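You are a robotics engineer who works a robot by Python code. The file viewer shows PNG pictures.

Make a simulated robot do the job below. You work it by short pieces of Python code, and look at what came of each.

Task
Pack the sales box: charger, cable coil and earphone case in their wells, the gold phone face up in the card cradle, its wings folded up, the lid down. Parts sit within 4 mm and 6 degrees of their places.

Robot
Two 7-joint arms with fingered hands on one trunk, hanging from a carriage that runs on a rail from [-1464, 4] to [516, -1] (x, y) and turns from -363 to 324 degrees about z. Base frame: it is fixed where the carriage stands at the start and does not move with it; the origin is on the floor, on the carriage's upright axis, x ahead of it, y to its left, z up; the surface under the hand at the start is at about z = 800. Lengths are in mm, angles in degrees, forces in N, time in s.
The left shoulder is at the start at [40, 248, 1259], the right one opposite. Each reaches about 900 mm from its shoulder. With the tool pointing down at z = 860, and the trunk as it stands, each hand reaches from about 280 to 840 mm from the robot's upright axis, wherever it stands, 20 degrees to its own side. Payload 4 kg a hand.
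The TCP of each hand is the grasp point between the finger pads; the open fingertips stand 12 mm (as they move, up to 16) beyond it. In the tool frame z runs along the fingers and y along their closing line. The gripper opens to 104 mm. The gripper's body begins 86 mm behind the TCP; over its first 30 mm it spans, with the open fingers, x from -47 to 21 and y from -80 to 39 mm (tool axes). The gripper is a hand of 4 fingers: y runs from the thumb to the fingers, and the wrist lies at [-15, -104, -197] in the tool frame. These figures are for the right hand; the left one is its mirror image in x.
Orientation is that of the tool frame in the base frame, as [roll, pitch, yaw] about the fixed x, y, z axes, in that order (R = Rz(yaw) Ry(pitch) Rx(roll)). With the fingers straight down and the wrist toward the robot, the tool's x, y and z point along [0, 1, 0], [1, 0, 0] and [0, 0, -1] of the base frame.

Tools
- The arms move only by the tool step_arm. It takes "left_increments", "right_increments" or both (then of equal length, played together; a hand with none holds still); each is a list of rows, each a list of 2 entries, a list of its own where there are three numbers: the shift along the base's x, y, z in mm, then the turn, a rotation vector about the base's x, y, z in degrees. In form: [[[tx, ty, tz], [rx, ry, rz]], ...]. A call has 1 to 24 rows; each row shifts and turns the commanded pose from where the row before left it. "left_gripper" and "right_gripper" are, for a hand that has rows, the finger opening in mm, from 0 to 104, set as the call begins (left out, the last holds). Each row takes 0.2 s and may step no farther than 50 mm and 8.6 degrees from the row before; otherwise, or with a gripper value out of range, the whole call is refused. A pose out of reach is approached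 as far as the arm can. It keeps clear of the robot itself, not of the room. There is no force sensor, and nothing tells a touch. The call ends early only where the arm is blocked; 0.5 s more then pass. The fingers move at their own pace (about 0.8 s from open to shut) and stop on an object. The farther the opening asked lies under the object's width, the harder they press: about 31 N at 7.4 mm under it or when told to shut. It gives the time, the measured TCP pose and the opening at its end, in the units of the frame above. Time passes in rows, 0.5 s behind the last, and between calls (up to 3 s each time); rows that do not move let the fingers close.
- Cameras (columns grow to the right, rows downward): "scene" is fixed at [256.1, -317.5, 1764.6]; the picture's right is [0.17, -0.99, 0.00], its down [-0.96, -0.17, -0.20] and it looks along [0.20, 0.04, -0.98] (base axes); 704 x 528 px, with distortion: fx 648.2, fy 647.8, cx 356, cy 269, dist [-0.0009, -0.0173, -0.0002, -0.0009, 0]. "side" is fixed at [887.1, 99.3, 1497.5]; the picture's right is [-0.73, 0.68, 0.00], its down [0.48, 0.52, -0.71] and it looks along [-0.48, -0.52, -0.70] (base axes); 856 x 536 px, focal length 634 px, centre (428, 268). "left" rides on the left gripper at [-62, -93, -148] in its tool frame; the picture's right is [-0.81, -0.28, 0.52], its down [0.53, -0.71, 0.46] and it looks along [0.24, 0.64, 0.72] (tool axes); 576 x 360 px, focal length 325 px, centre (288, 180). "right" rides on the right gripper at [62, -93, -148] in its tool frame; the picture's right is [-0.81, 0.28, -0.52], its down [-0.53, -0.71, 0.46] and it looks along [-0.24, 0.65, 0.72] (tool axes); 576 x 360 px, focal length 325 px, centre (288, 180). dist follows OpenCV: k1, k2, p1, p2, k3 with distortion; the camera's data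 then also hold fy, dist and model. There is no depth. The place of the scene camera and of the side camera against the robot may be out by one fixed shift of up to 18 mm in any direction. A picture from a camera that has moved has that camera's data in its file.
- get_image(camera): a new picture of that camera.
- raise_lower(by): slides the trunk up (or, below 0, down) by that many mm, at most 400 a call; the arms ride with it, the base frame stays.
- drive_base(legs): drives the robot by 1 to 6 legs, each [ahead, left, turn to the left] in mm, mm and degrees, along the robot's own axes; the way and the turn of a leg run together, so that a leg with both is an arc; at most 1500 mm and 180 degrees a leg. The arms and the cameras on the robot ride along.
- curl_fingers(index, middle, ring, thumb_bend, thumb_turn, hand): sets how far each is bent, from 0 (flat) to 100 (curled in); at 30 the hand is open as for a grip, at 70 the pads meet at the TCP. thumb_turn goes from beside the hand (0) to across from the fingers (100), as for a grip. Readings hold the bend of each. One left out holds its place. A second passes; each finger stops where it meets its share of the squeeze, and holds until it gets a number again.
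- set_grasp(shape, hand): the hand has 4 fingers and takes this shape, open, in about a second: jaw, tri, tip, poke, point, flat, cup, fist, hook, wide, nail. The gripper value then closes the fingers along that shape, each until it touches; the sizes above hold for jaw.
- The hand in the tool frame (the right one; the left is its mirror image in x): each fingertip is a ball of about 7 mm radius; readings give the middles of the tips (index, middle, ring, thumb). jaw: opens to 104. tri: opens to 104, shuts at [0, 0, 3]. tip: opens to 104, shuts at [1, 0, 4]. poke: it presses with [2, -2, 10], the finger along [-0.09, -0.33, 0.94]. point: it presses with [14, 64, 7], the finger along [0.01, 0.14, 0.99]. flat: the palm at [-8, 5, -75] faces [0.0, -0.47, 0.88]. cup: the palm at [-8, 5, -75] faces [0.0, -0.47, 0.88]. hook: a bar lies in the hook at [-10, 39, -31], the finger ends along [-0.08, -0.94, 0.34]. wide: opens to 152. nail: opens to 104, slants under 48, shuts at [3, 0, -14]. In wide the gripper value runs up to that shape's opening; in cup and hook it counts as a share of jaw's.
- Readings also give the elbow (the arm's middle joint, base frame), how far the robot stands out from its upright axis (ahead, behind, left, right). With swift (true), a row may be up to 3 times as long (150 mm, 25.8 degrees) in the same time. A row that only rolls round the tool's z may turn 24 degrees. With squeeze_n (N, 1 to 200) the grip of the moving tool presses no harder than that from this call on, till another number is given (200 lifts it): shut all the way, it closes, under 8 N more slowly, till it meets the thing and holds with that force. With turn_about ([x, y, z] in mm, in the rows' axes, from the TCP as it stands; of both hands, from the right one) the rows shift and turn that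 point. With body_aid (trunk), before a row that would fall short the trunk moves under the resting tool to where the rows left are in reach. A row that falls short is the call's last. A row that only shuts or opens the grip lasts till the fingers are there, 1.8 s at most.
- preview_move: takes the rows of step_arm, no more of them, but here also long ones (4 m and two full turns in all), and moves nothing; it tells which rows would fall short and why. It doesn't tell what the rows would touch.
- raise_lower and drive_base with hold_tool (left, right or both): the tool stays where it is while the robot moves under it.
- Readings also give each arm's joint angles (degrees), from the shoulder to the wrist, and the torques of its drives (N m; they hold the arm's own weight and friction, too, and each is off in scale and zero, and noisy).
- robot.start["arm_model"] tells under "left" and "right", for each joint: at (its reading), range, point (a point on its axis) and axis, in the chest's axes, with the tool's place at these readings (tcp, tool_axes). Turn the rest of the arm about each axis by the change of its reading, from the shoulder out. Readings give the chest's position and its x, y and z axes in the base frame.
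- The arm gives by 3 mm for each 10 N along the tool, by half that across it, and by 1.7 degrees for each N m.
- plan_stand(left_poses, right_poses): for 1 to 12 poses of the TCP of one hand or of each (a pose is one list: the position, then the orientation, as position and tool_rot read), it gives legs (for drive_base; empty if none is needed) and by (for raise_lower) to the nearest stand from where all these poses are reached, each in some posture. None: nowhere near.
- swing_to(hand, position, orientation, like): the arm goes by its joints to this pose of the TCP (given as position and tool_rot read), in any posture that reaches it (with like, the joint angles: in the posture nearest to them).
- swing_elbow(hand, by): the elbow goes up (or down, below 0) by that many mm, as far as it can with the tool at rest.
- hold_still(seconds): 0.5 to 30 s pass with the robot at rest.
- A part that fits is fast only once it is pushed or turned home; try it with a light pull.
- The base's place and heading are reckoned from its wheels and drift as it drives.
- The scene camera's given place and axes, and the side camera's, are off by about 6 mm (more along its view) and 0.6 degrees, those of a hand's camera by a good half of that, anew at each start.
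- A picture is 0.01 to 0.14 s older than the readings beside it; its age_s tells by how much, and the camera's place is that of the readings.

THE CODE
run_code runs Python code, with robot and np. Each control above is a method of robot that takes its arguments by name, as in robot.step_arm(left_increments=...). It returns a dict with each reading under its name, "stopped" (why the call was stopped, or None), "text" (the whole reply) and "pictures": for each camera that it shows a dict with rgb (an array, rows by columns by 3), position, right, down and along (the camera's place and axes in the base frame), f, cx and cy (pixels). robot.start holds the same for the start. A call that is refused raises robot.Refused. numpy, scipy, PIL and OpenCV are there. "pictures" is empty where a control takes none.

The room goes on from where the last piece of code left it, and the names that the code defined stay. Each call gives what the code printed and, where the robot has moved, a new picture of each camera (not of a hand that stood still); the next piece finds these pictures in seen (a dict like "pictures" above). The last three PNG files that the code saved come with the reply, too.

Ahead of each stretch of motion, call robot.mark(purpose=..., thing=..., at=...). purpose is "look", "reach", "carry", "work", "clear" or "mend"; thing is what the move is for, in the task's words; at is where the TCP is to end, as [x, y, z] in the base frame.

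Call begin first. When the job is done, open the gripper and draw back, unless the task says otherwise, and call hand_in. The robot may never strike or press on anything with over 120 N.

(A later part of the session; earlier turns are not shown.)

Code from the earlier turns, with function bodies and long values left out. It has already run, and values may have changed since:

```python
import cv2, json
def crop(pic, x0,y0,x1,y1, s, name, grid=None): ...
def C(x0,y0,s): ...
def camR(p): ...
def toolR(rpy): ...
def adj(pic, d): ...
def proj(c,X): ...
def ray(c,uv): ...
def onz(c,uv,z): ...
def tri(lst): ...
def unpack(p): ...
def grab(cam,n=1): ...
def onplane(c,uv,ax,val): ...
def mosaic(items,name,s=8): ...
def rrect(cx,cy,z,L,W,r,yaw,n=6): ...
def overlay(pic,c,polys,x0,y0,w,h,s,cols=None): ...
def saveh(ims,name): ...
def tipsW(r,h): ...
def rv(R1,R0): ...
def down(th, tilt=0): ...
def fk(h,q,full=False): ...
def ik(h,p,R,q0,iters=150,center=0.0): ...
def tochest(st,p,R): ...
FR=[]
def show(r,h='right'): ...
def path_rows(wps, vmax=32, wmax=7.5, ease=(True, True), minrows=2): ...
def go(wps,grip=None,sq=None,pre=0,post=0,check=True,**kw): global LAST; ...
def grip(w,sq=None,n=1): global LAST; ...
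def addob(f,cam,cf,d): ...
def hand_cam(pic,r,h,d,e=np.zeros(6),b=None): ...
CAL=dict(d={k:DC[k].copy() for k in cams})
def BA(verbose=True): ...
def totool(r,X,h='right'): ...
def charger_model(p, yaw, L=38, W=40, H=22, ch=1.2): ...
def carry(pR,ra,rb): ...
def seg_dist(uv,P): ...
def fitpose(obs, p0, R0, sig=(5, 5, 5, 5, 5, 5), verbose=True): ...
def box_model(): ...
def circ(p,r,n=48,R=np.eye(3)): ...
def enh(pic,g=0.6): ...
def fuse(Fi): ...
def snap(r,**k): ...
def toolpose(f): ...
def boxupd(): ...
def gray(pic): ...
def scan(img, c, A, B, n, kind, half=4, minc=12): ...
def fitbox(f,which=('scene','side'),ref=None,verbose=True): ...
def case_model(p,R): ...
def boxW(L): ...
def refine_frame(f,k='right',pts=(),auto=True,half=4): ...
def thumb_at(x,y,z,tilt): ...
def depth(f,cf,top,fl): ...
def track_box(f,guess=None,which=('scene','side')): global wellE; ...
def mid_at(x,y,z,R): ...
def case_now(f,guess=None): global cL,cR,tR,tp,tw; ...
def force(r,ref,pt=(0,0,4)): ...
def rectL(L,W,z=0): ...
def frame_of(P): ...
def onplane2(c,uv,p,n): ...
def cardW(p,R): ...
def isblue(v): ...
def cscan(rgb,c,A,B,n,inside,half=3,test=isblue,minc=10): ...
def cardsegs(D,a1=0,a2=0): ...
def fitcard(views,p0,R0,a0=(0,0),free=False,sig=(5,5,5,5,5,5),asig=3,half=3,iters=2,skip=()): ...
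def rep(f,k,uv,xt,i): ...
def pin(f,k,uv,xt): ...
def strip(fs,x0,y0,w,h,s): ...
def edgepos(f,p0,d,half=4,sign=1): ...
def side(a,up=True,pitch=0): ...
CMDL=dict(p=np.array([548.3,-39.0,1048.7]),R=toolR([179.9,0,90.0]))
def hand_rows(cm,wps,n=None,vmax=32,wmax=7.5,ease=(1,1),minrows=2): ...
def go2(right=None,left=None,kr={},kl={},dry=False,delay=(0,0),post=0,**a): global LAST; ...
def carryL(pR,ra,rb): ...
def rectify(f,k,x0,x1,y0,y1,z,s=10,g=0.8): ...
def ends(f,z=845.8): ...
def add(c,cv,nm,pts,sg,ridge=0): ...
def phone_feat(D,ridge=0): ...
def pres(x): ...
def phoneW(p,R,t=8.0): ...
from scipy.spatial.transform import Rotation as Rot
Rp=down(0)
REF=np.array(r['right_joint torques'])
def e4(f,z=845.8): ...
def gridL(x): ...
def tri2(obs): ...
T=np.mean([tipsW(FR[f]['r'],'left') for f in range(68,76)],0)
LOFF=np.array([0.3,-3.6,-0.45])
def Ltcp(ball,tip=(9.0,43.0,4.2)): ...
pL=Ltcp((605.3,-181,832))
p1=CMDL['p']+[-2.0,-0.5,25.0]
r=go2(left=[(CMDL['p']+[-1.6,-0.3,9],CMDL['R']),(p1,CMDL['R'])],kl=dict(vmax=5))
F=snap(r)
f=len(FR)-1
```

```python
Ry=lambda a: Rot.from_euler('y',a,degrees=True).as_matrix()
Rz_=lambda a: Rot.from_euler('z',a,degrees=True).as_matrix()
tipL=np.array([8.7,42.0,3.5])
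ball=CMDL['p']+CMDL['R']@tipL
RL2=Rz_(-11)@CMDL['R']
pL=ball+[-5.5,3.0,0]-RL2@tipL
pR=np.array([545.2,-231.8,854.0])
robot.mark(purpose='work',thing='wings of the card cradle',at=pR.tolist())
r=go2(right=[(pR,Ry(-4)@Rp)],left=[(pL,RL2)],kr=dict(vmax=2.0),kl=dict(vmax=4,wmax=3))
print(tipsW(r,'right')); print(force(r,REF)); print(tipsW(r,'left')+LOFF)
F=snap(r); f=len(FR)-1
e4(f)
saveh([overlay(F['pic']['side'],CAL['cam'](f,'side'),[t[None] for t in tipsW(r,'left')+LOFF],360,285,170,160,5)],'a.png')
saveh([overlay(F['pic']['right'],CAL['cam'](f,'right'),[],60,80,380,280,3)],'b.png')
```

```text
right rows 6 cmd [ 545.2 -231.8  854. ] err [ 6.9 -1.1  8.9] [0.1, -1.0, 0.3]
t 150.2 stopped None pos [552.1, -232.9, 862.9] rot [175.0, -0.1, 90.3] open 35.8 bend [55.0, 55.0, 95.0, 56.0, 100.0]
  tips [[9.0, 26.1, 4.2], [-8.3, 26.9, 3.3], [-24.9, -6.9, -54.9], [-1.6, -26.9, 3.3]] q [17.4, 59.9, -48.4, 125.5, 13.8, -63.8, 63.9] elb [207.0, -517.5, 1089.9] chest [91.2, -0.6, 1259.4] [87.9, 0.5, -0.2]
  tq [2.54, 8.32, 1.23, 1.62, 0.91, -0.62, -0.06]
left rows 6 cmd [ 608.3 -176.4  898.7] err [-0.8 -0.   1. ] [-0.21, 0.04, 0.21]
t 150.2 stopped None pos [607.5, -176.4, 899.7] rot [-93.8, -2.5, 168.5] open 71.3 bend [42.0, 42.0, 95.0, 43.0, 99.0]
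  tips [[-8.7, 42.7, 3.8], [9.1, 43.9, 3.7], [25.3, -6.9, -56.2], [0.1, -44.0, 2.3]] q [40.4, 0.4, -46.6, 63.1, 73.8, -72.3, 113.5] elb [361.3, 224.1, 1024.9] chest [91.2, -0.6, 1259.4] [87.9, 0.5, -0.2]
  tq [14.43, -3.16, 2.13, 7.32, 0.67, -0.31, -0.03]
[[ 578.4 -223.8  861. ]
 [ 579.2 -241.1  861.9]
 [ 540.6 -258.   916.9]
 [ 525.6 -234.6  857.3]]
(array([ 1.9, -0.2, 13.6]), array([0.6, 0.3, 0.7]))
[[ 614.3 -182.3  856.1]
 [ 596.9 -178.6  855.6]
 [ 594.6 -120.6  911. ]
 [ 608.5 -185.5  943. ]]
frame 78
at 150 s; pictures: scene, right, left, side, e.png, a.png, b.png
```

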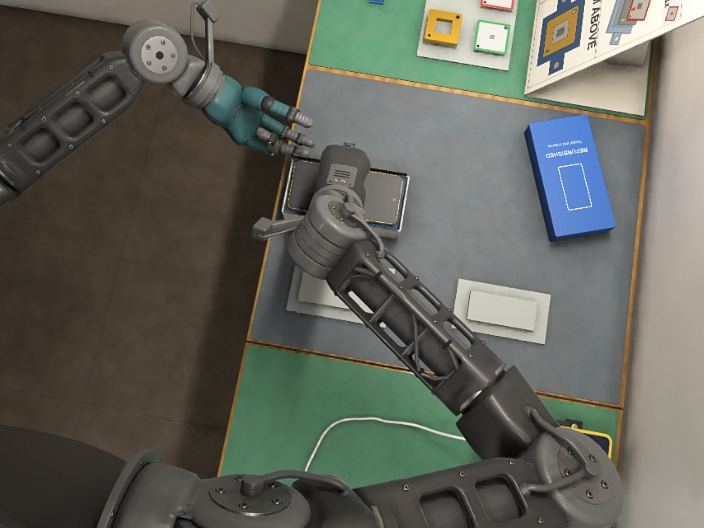

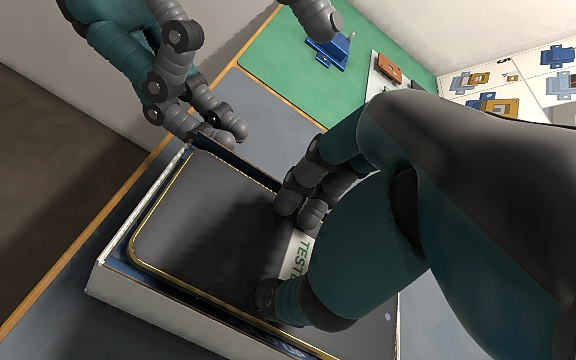

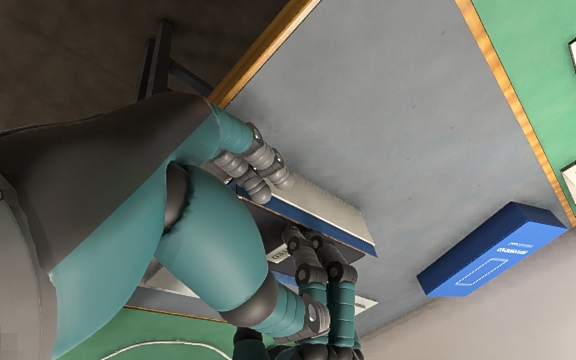

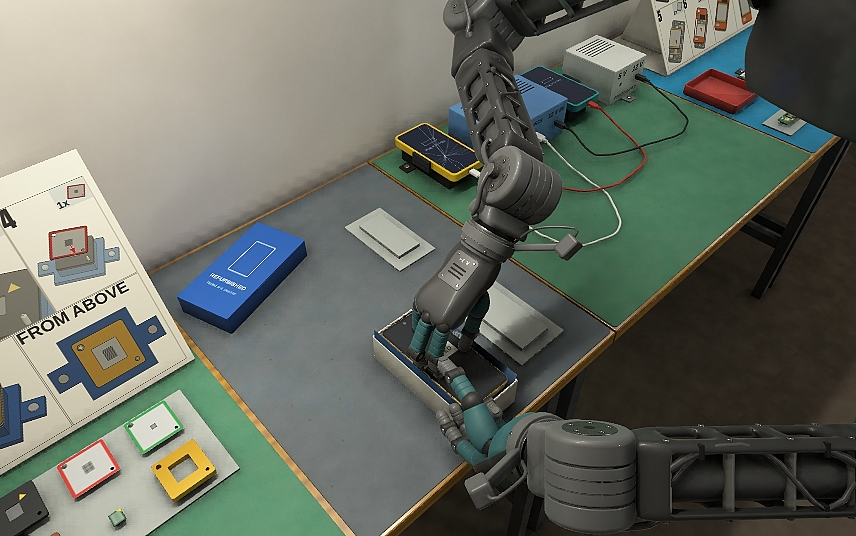

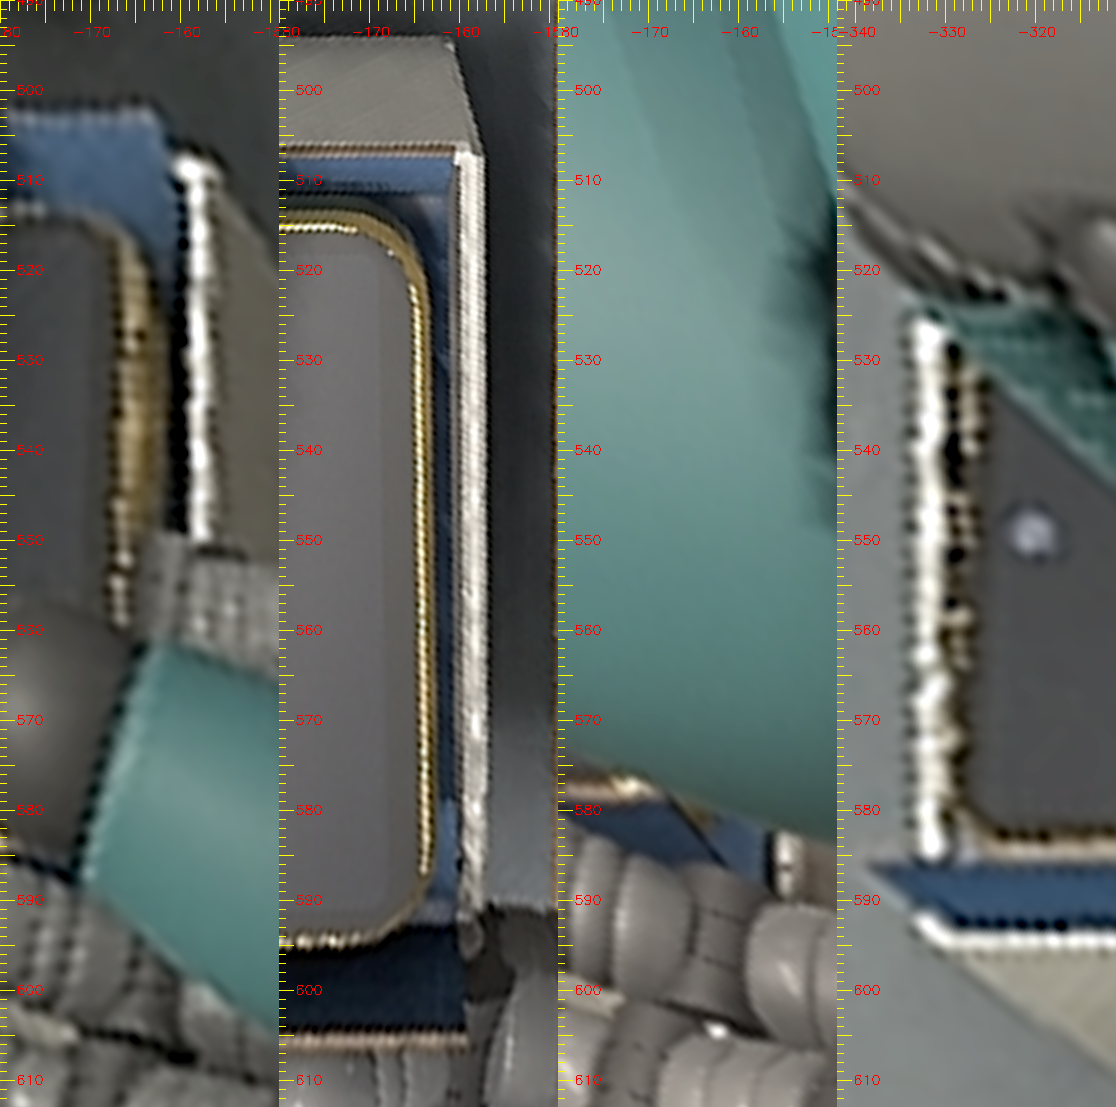

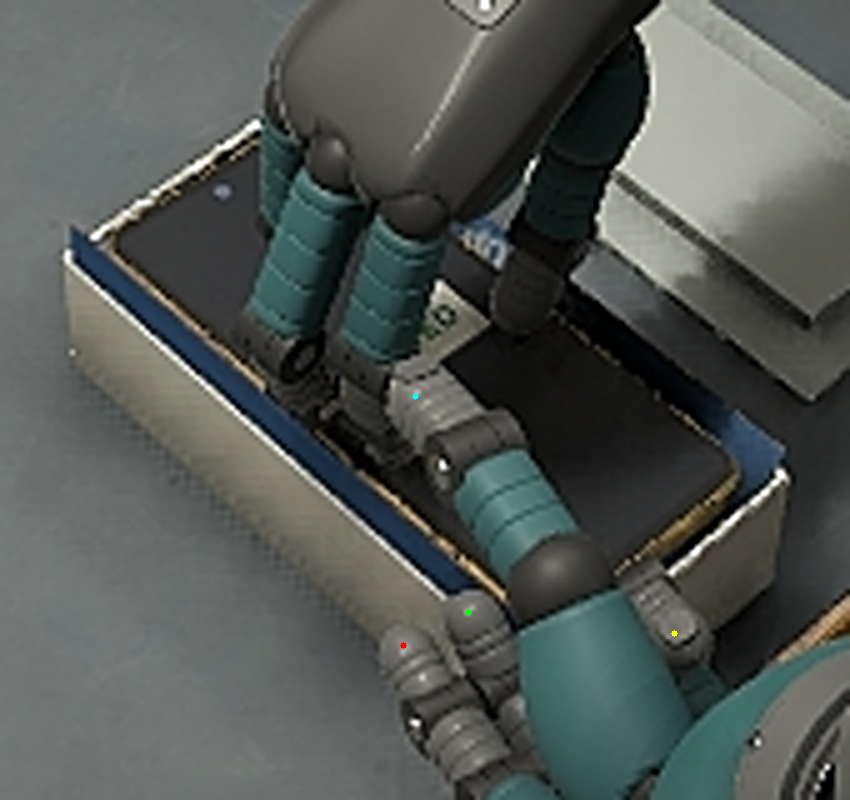

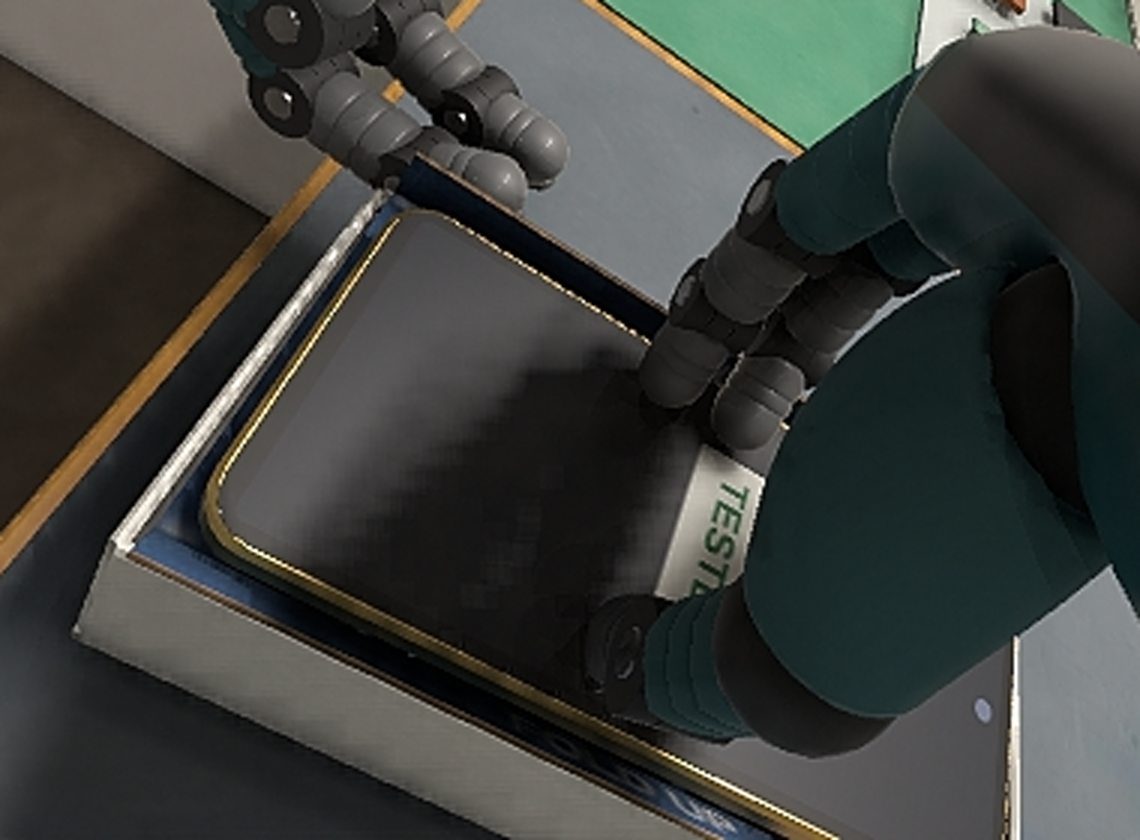

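```python
f=78
def crop(f,k,x0,y0,w,h,s,g=0.7):
    im=cv2.resize(FR[f]['pic'][k]['rgb'][y0:y0+h,x0:x0+w],None,fx=s,fy=s,interpolation=cv2.INTER_CUBIC)
    return np.ascontiguousarray((255*(im/255.)**g).astype(np.uint8))
saveh([crop(f,'right',165,120,60,60,12),crop(f,'right',80,235,60,60,12)],'a.png')
saveh([crop(f,'left',210,165,60,60,12),crop(f,'left',330,215,60,60,12)],'b.png')
saveh([rectify(f,'scene',490,613,-345,-300,845.5,9),rectify(f,'scene',490,613,-195,-150,845.5,9)],'c.png')
```

```text
at 150 s; pictures: a.png, b.png, c.png
```

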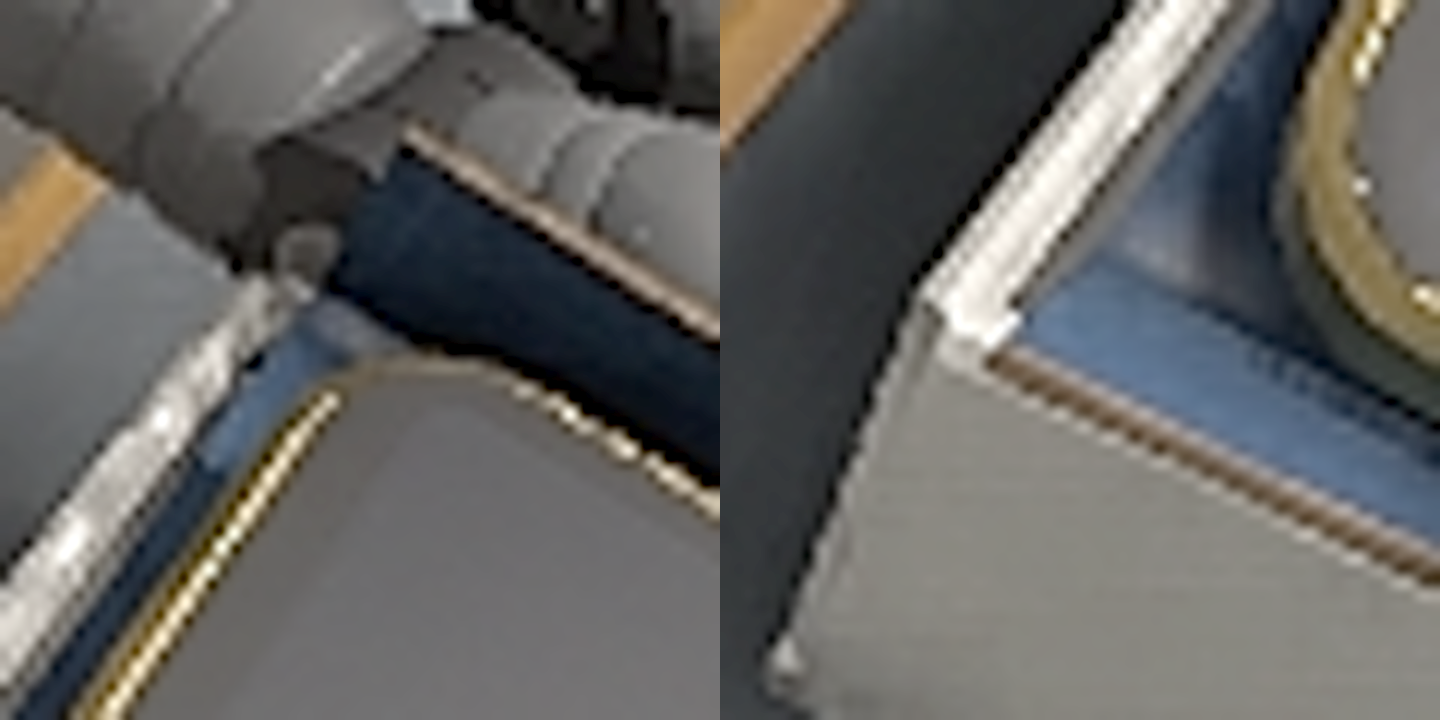

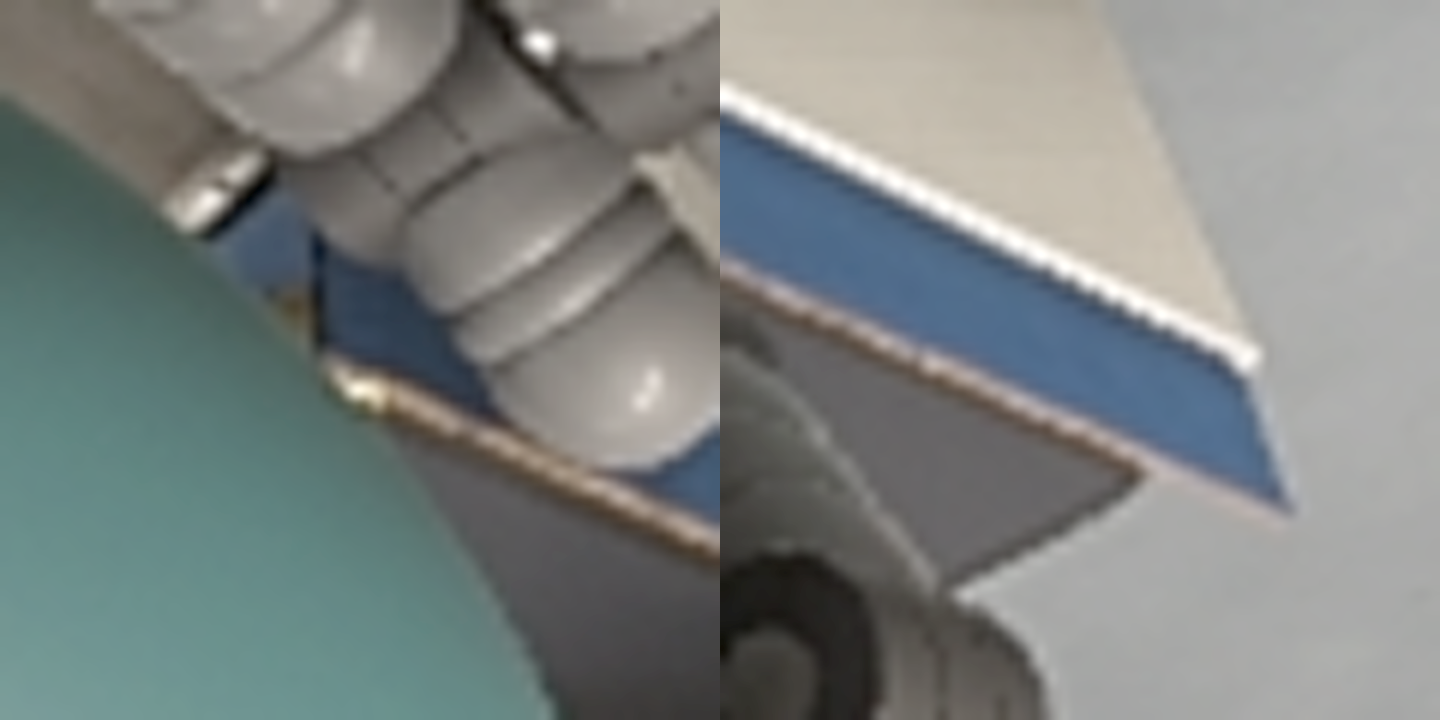

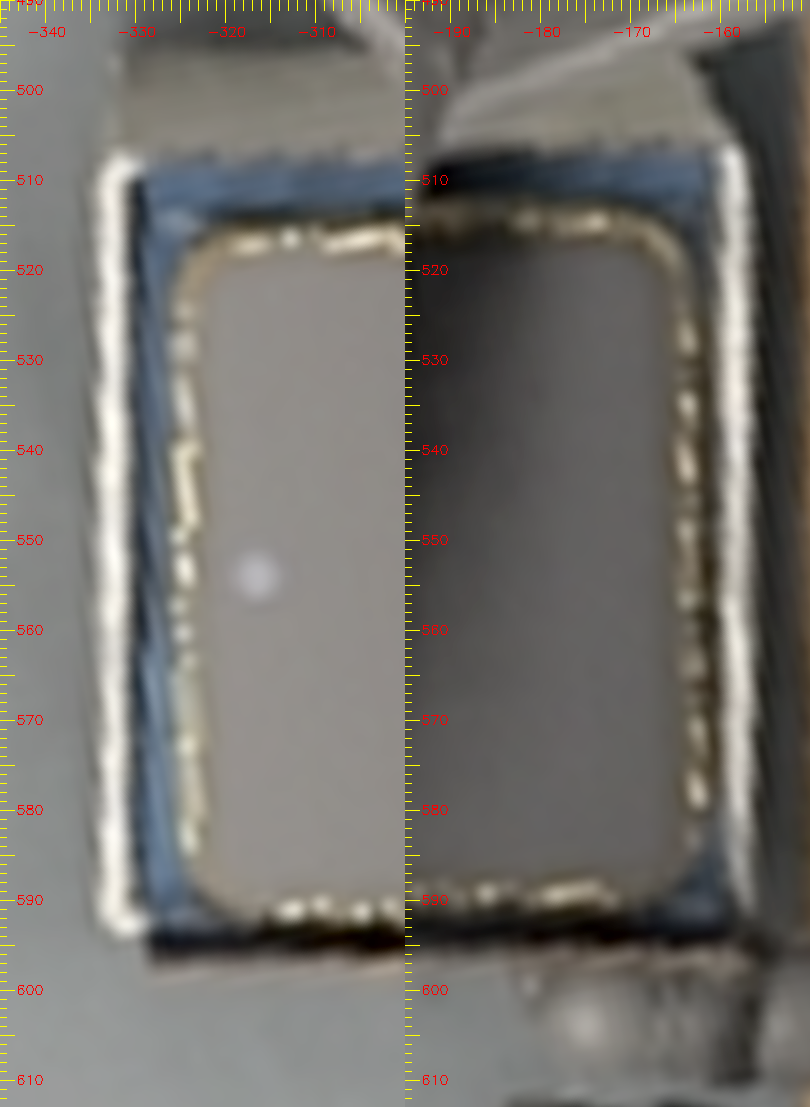

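```python
f=78
sc=lambda X: proj(CAL['cam'](f,'scene'),[X])[0]
print(tri2([(f,'side',(374.4,330.4)),(f,'scene',sc([597.7,-328.3,845.5]))]))
print(tri2([(f,'right',(198.75,131.25)),(f,'scene',sc([596.3,-160,845.5]))]))
# left camera: differences against the box rim
def atx(f,k,uv,ax,val):
    c=CAL['cam'](f,k); d=ray(c,uv); o=np.array(c['pos']); return o+d*(val-o[ax])/d[ax]
print('left rim corner -y',atx(f,'left',(330+(1252-720)/12,215+357/12),2,845.2))
print('left wing tip -y',atx(f,'left',(377.9,258.1),1,-328.5),'+y',atx(f,'left',(236.8,194.8),1,-160.3))
print('left rim +y',atx(f,'left',(210+215/12,165+192/12),2,845.2), 'wing foot +y',atx(f,'left',(210+315/12,165+228/12),2,845.2))
print('right: dash',atx(f,'right',(165+335/12,120+320/12),2,845.5),'wing foot',atx(f,'right',(165+328/12,120+288/12),2,845.5),'rim',atx(f,'right',(165+255/12,120+310/12),2,845.2))
print(track_box(f))
saveh([crop(f,'side',362,315,40,40,18),crop(f,'side',495,360,40,40,18)],'a.png')
```

```text
(array([ 592.6, -328.3,  859.7]), np.float64(0.29028835360543326))
(array([ 591.3, -161.3,  859.3]), np.float64(0.9586367634121586))
left rim corner -y [ 593.  -328.6  845.2]
left wing tip -y [ 590.7 -328.5  859.1] +y [ 586.5 -160.3  856.1]
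left rim +y [ 585.3 -155.1  845.2] wing foot +y [ 586.1 -161.5  845.2]
right: dash [ 591.6 -161.8  845.5] wing foot [ 593.2 -160.6  845.5] rim [ 589.5 -158.4  845.2]
pose [552.0, -245.24, 845.19] [0.01, -0.0, 0.02] sd [0.08, 0.06, 0.01, 0.01, 0.01, 0.11] rms 3.91
None
at 150 s; pictures: a.png
```

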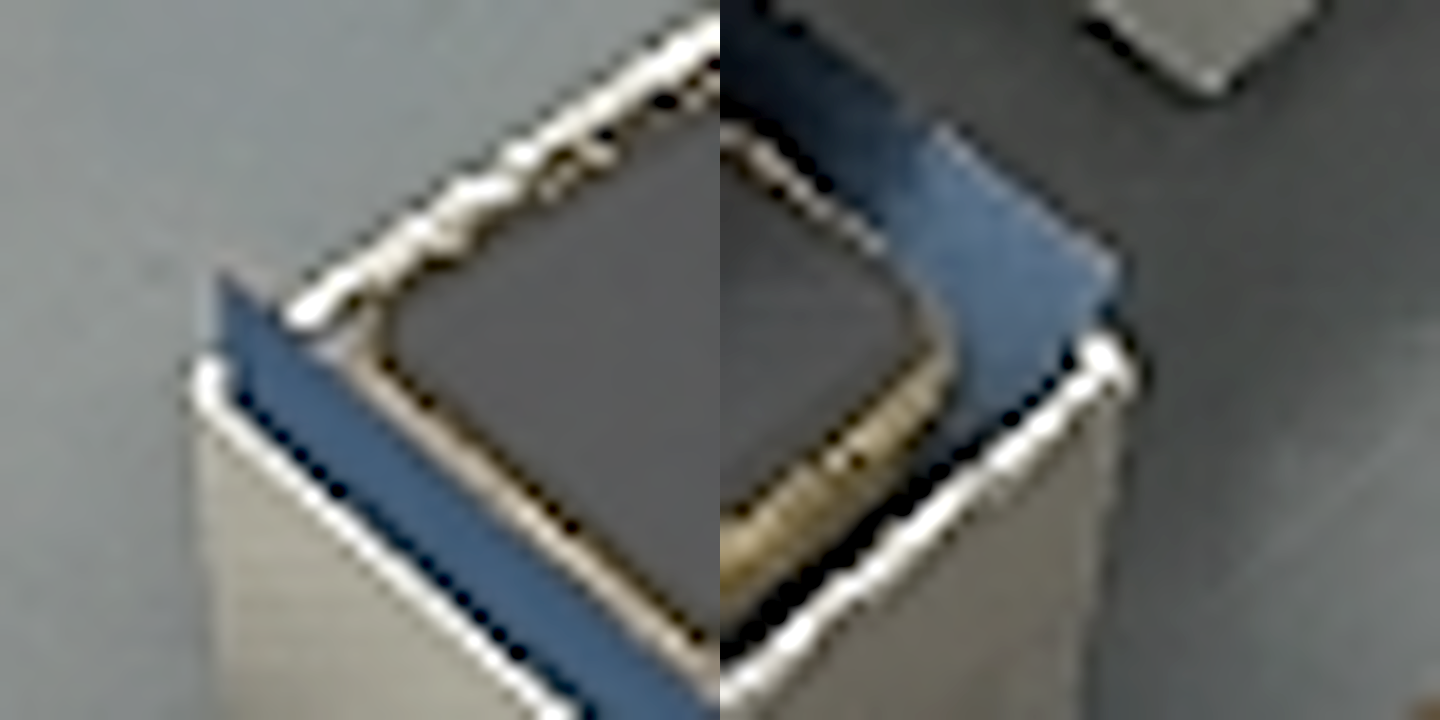

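```python
pR=np.array([540.5,-232.0,848.0])
robot.mark(purpose='work',thing='gold phone in the card cradle',at=pR.tolist())
r=go([(pR,Ry(-4.5)@Rp)],vmax=2.5)
print(tipsW(r,'right')); print(force(r,REF)); print(tipsW(r,'left')+LOFF)
F=snap(r); f=len(FR)-1
e4(f)
saveh([overlay(F['pic']['side'],CAL['cam'](f,'side'),[],360,285,170,160,5)],'a.png')
saveh([overlay(F['pic']['right'],CAL['cam'](f,'right'),[],60,80,380,280,3)],'b.png')
```

```text
rows 5 cmd [ 540.5 -232.   848. ] err [ 8.  0. 13.] [0.5, -1.8, -0.01]
t 151.7 stopped None pos [548.5, -232.0, 861.0] rot [173.7, -0.5, 90.0] open 34.9 bend [55.0, 57.0, 95.0, 56.0, 100.0]
  tips [[9.0, 24.9, 4.3], [-9.1, 24.1, 3.7], [-24.9, -6.9, -54.9], [-0.5, -26.5, 3.1]] q [15.9, 60.2, -48.4, 126.1, 11.0, -62.8, 65.8] elb [202.3, -518.3, 1093.2] chest [91.2, -0.5, 1259.4] [87.9, 0.5, -0.2]
  tq [-0.02, 8.8, -0.84, -0.05, 1.48, -1.15, -0.21]
[[ 573.7 -223.   859.5]
 [ 572.9 -241.1  859.9]
 [ 535.6 -257.4  914.6]
 [ 522.5 -232.4  855. ]]
(array([ 3. ,  0.7, 18.6]), array([0.6, 0.3, 0.7]))
[[ 615.9 -182.4  856. ]
 [ 598.9 -178.9  856.2]
 [ 596.4 -120.6  911. ]
 [ 610.3 -185.6  943. ]]
frame 79
at 152 s; pictures: scene, right, side, e.png, a.png, b.png
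```

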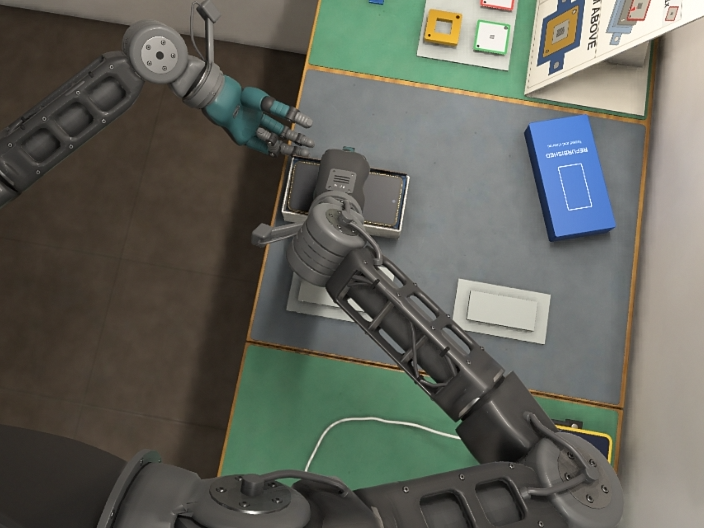

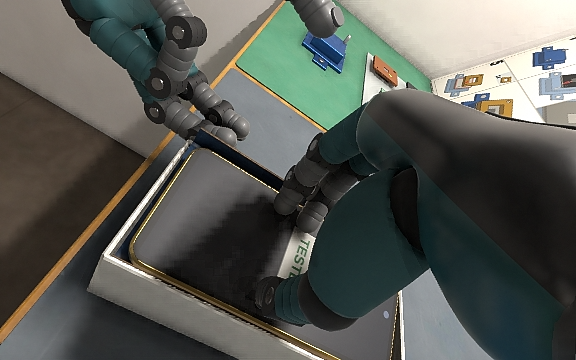

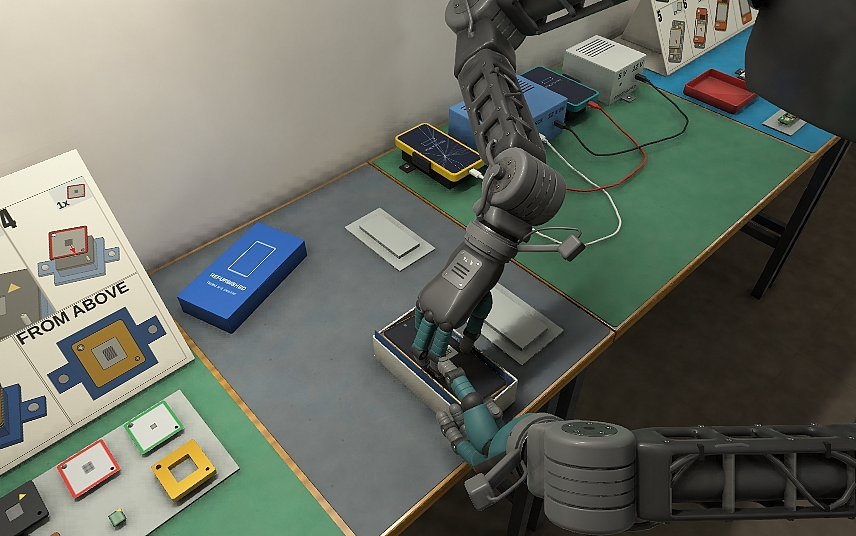

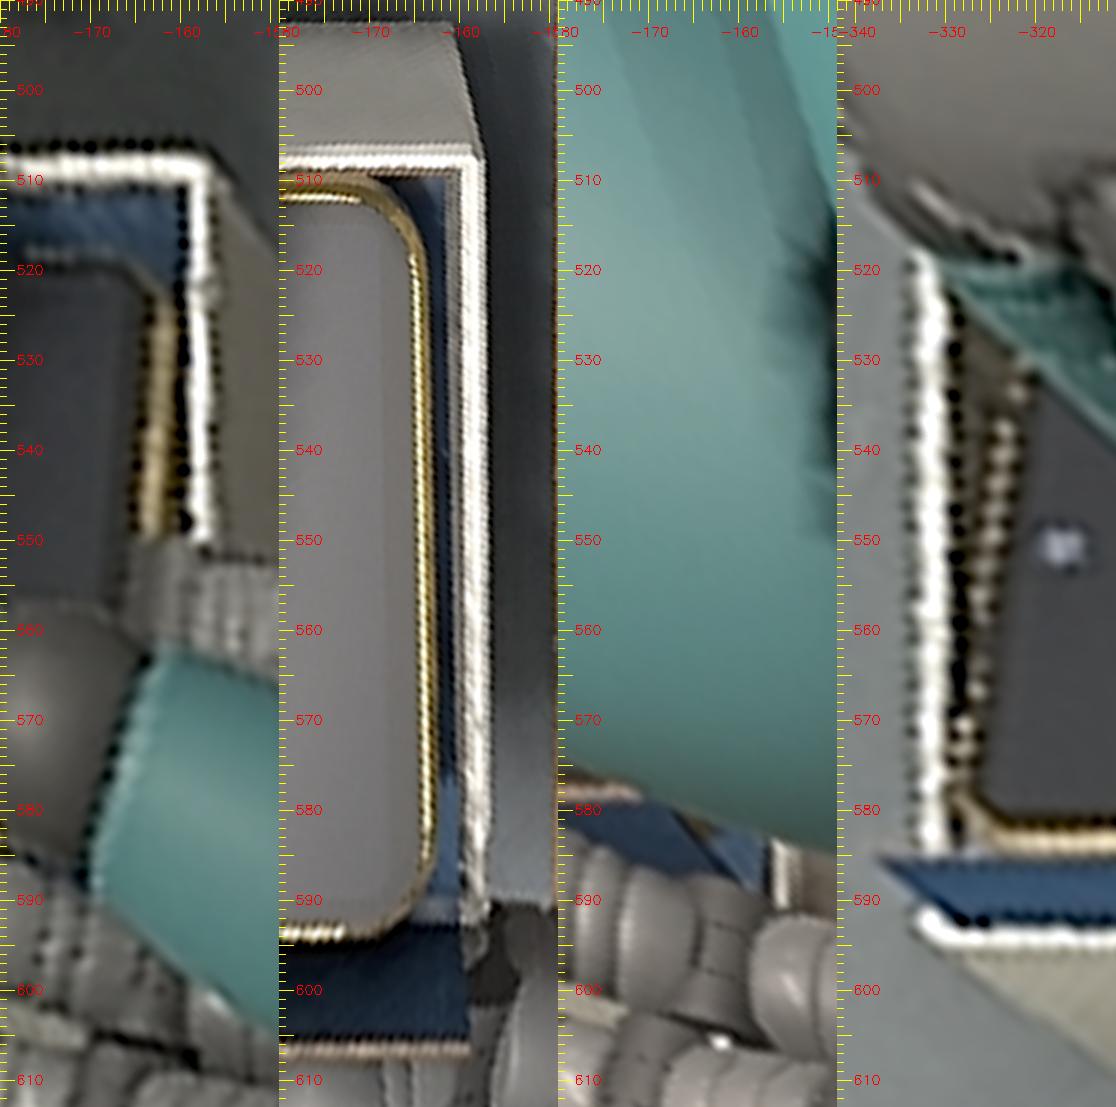

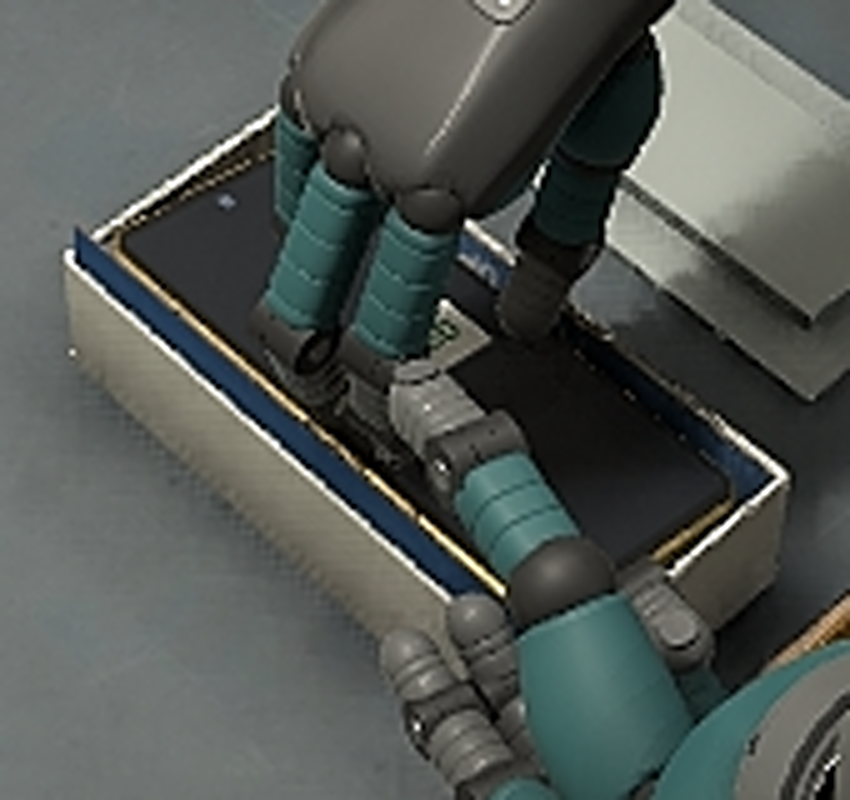

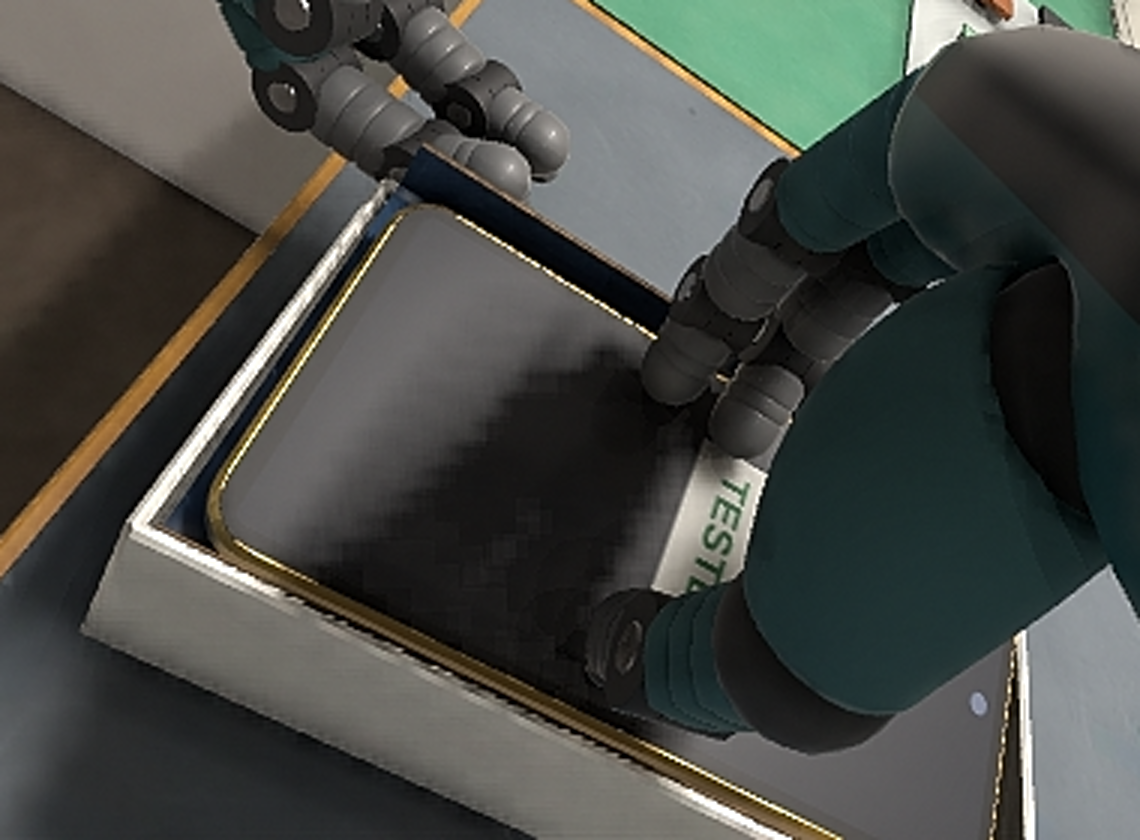

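```python
RL0=Rz_(11)@CMDL['R']
Rq=Ry(-8)@Rp
mid=np.array([550.2,-244.0,847.6]); pq=mid-Rq@np.array([0,-1.0,3.3])
print(pq, [pq+Rq@np.array(t) for t in ([0,56.5,3.8],[0,-58.5,1.8],[0,49,4],[0,-51,2.5])])
robot.mark(purpose='mend',thing='far wing of the card cradle',at=pq.round(1).tolist())
r=go2(right=[(np.array([545.5,-233,864.0]),Ry(-6)@Rp),(np.array([546.5,-241,877.0]),Rq)],
      left=[(CMDL['p']+[9,30,0],CMDL['R']),(np.array([595.,-100,885]),Rz_(-4)@RL0),(np.array([552.5,-69.1,849.7]),RL0)],kr=dict(vmax=8),kl=dict(vmax=30))
print(tipsW(r,'right'))
F=snap(r); f=len(FR)-1
e4(f)
saveh([overlay(F['pic']['side'],CAL['cam'](f,'side'),[],360,285,170,160,5)],'a.png')
saveh([overlay(F['pic']['left'],CAL['cam'](f,'left'),[],280,190,200,170,5)],'c.png')
```

```text
[ 550.7 -244.   851. ] [array([ 607.2, -244. ,  855.1]), array([ 493.1, -244. ,  841.1]), array([ 599.8, -244. ,  853.9]), array([ 500.6, -244. ,  841.4])]
right rows 7 cmd [ 546.5 -241.   877. ] err [ 2.2 -0.7  1. ] [-0.2, 0.1, -0.0]
t 153.7 stopped None pos [548.7, -241.7, 878.0] rot [172.1, 0.2, 90.0] open 34.3 bend [56.0, 56.0, 95.0, 56.0, 100.0]
  tips [[8.3, 25.3, 3.6], [-8.6, 24.5, 3.9], [-24.9, -6.9, -54.9], [-0.5, -26.5, 3.1]] q [16.6, 63.2, -48.0, 128.3, 11.1, -62.7, 66.9] elb [197.3, -526.6, 1107.1] chest [90.4, 0.6, 1259.7] [87.9, 0.6, -0.2]
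  tq [9.36, 7.82, 6.62, 5.32, -0.66, 0.24, 0.03]
left rows 7 cmd [552.5 -69.1 849.7] err [-0.2  1.5  1.9] [0.08, -0.1, -0.1]
t 153.7 stopped None pos [552.3, -67.6, 851.6] rot [-94.1, -2.4, 179.2] open 71.2 bend [42.0, 42.0, 95.0, 43.0, 99.0]
  tips [[-8.7, 42.7, 3.8], [9.1, 43.4, 3.3], [25.3, -6.9, -56.2], [0.1, -44.0, 2.3]] q [21.9, 20.0, -43.7, 90.0, 70.5, -64.7, 122.2] elb [267.9, 339.2, 981.8] chest [90.4, 0.6, 1259.7] [87.9, 0.6, -0.2]
  tq [12.29, -0.87, 3.53, 7.27, 0.75, 0.17, -0.16]
[[ 574.3 -233.4  877.9]
 [ 573.5 -250.3  877.5]
 [ 534.3 -266.4  931.5]
 [ 522.9 -242.2  871.3]]
frame 80
at 154 s; pictures: scene, right, left, side, e.png, a.png, c.png
```

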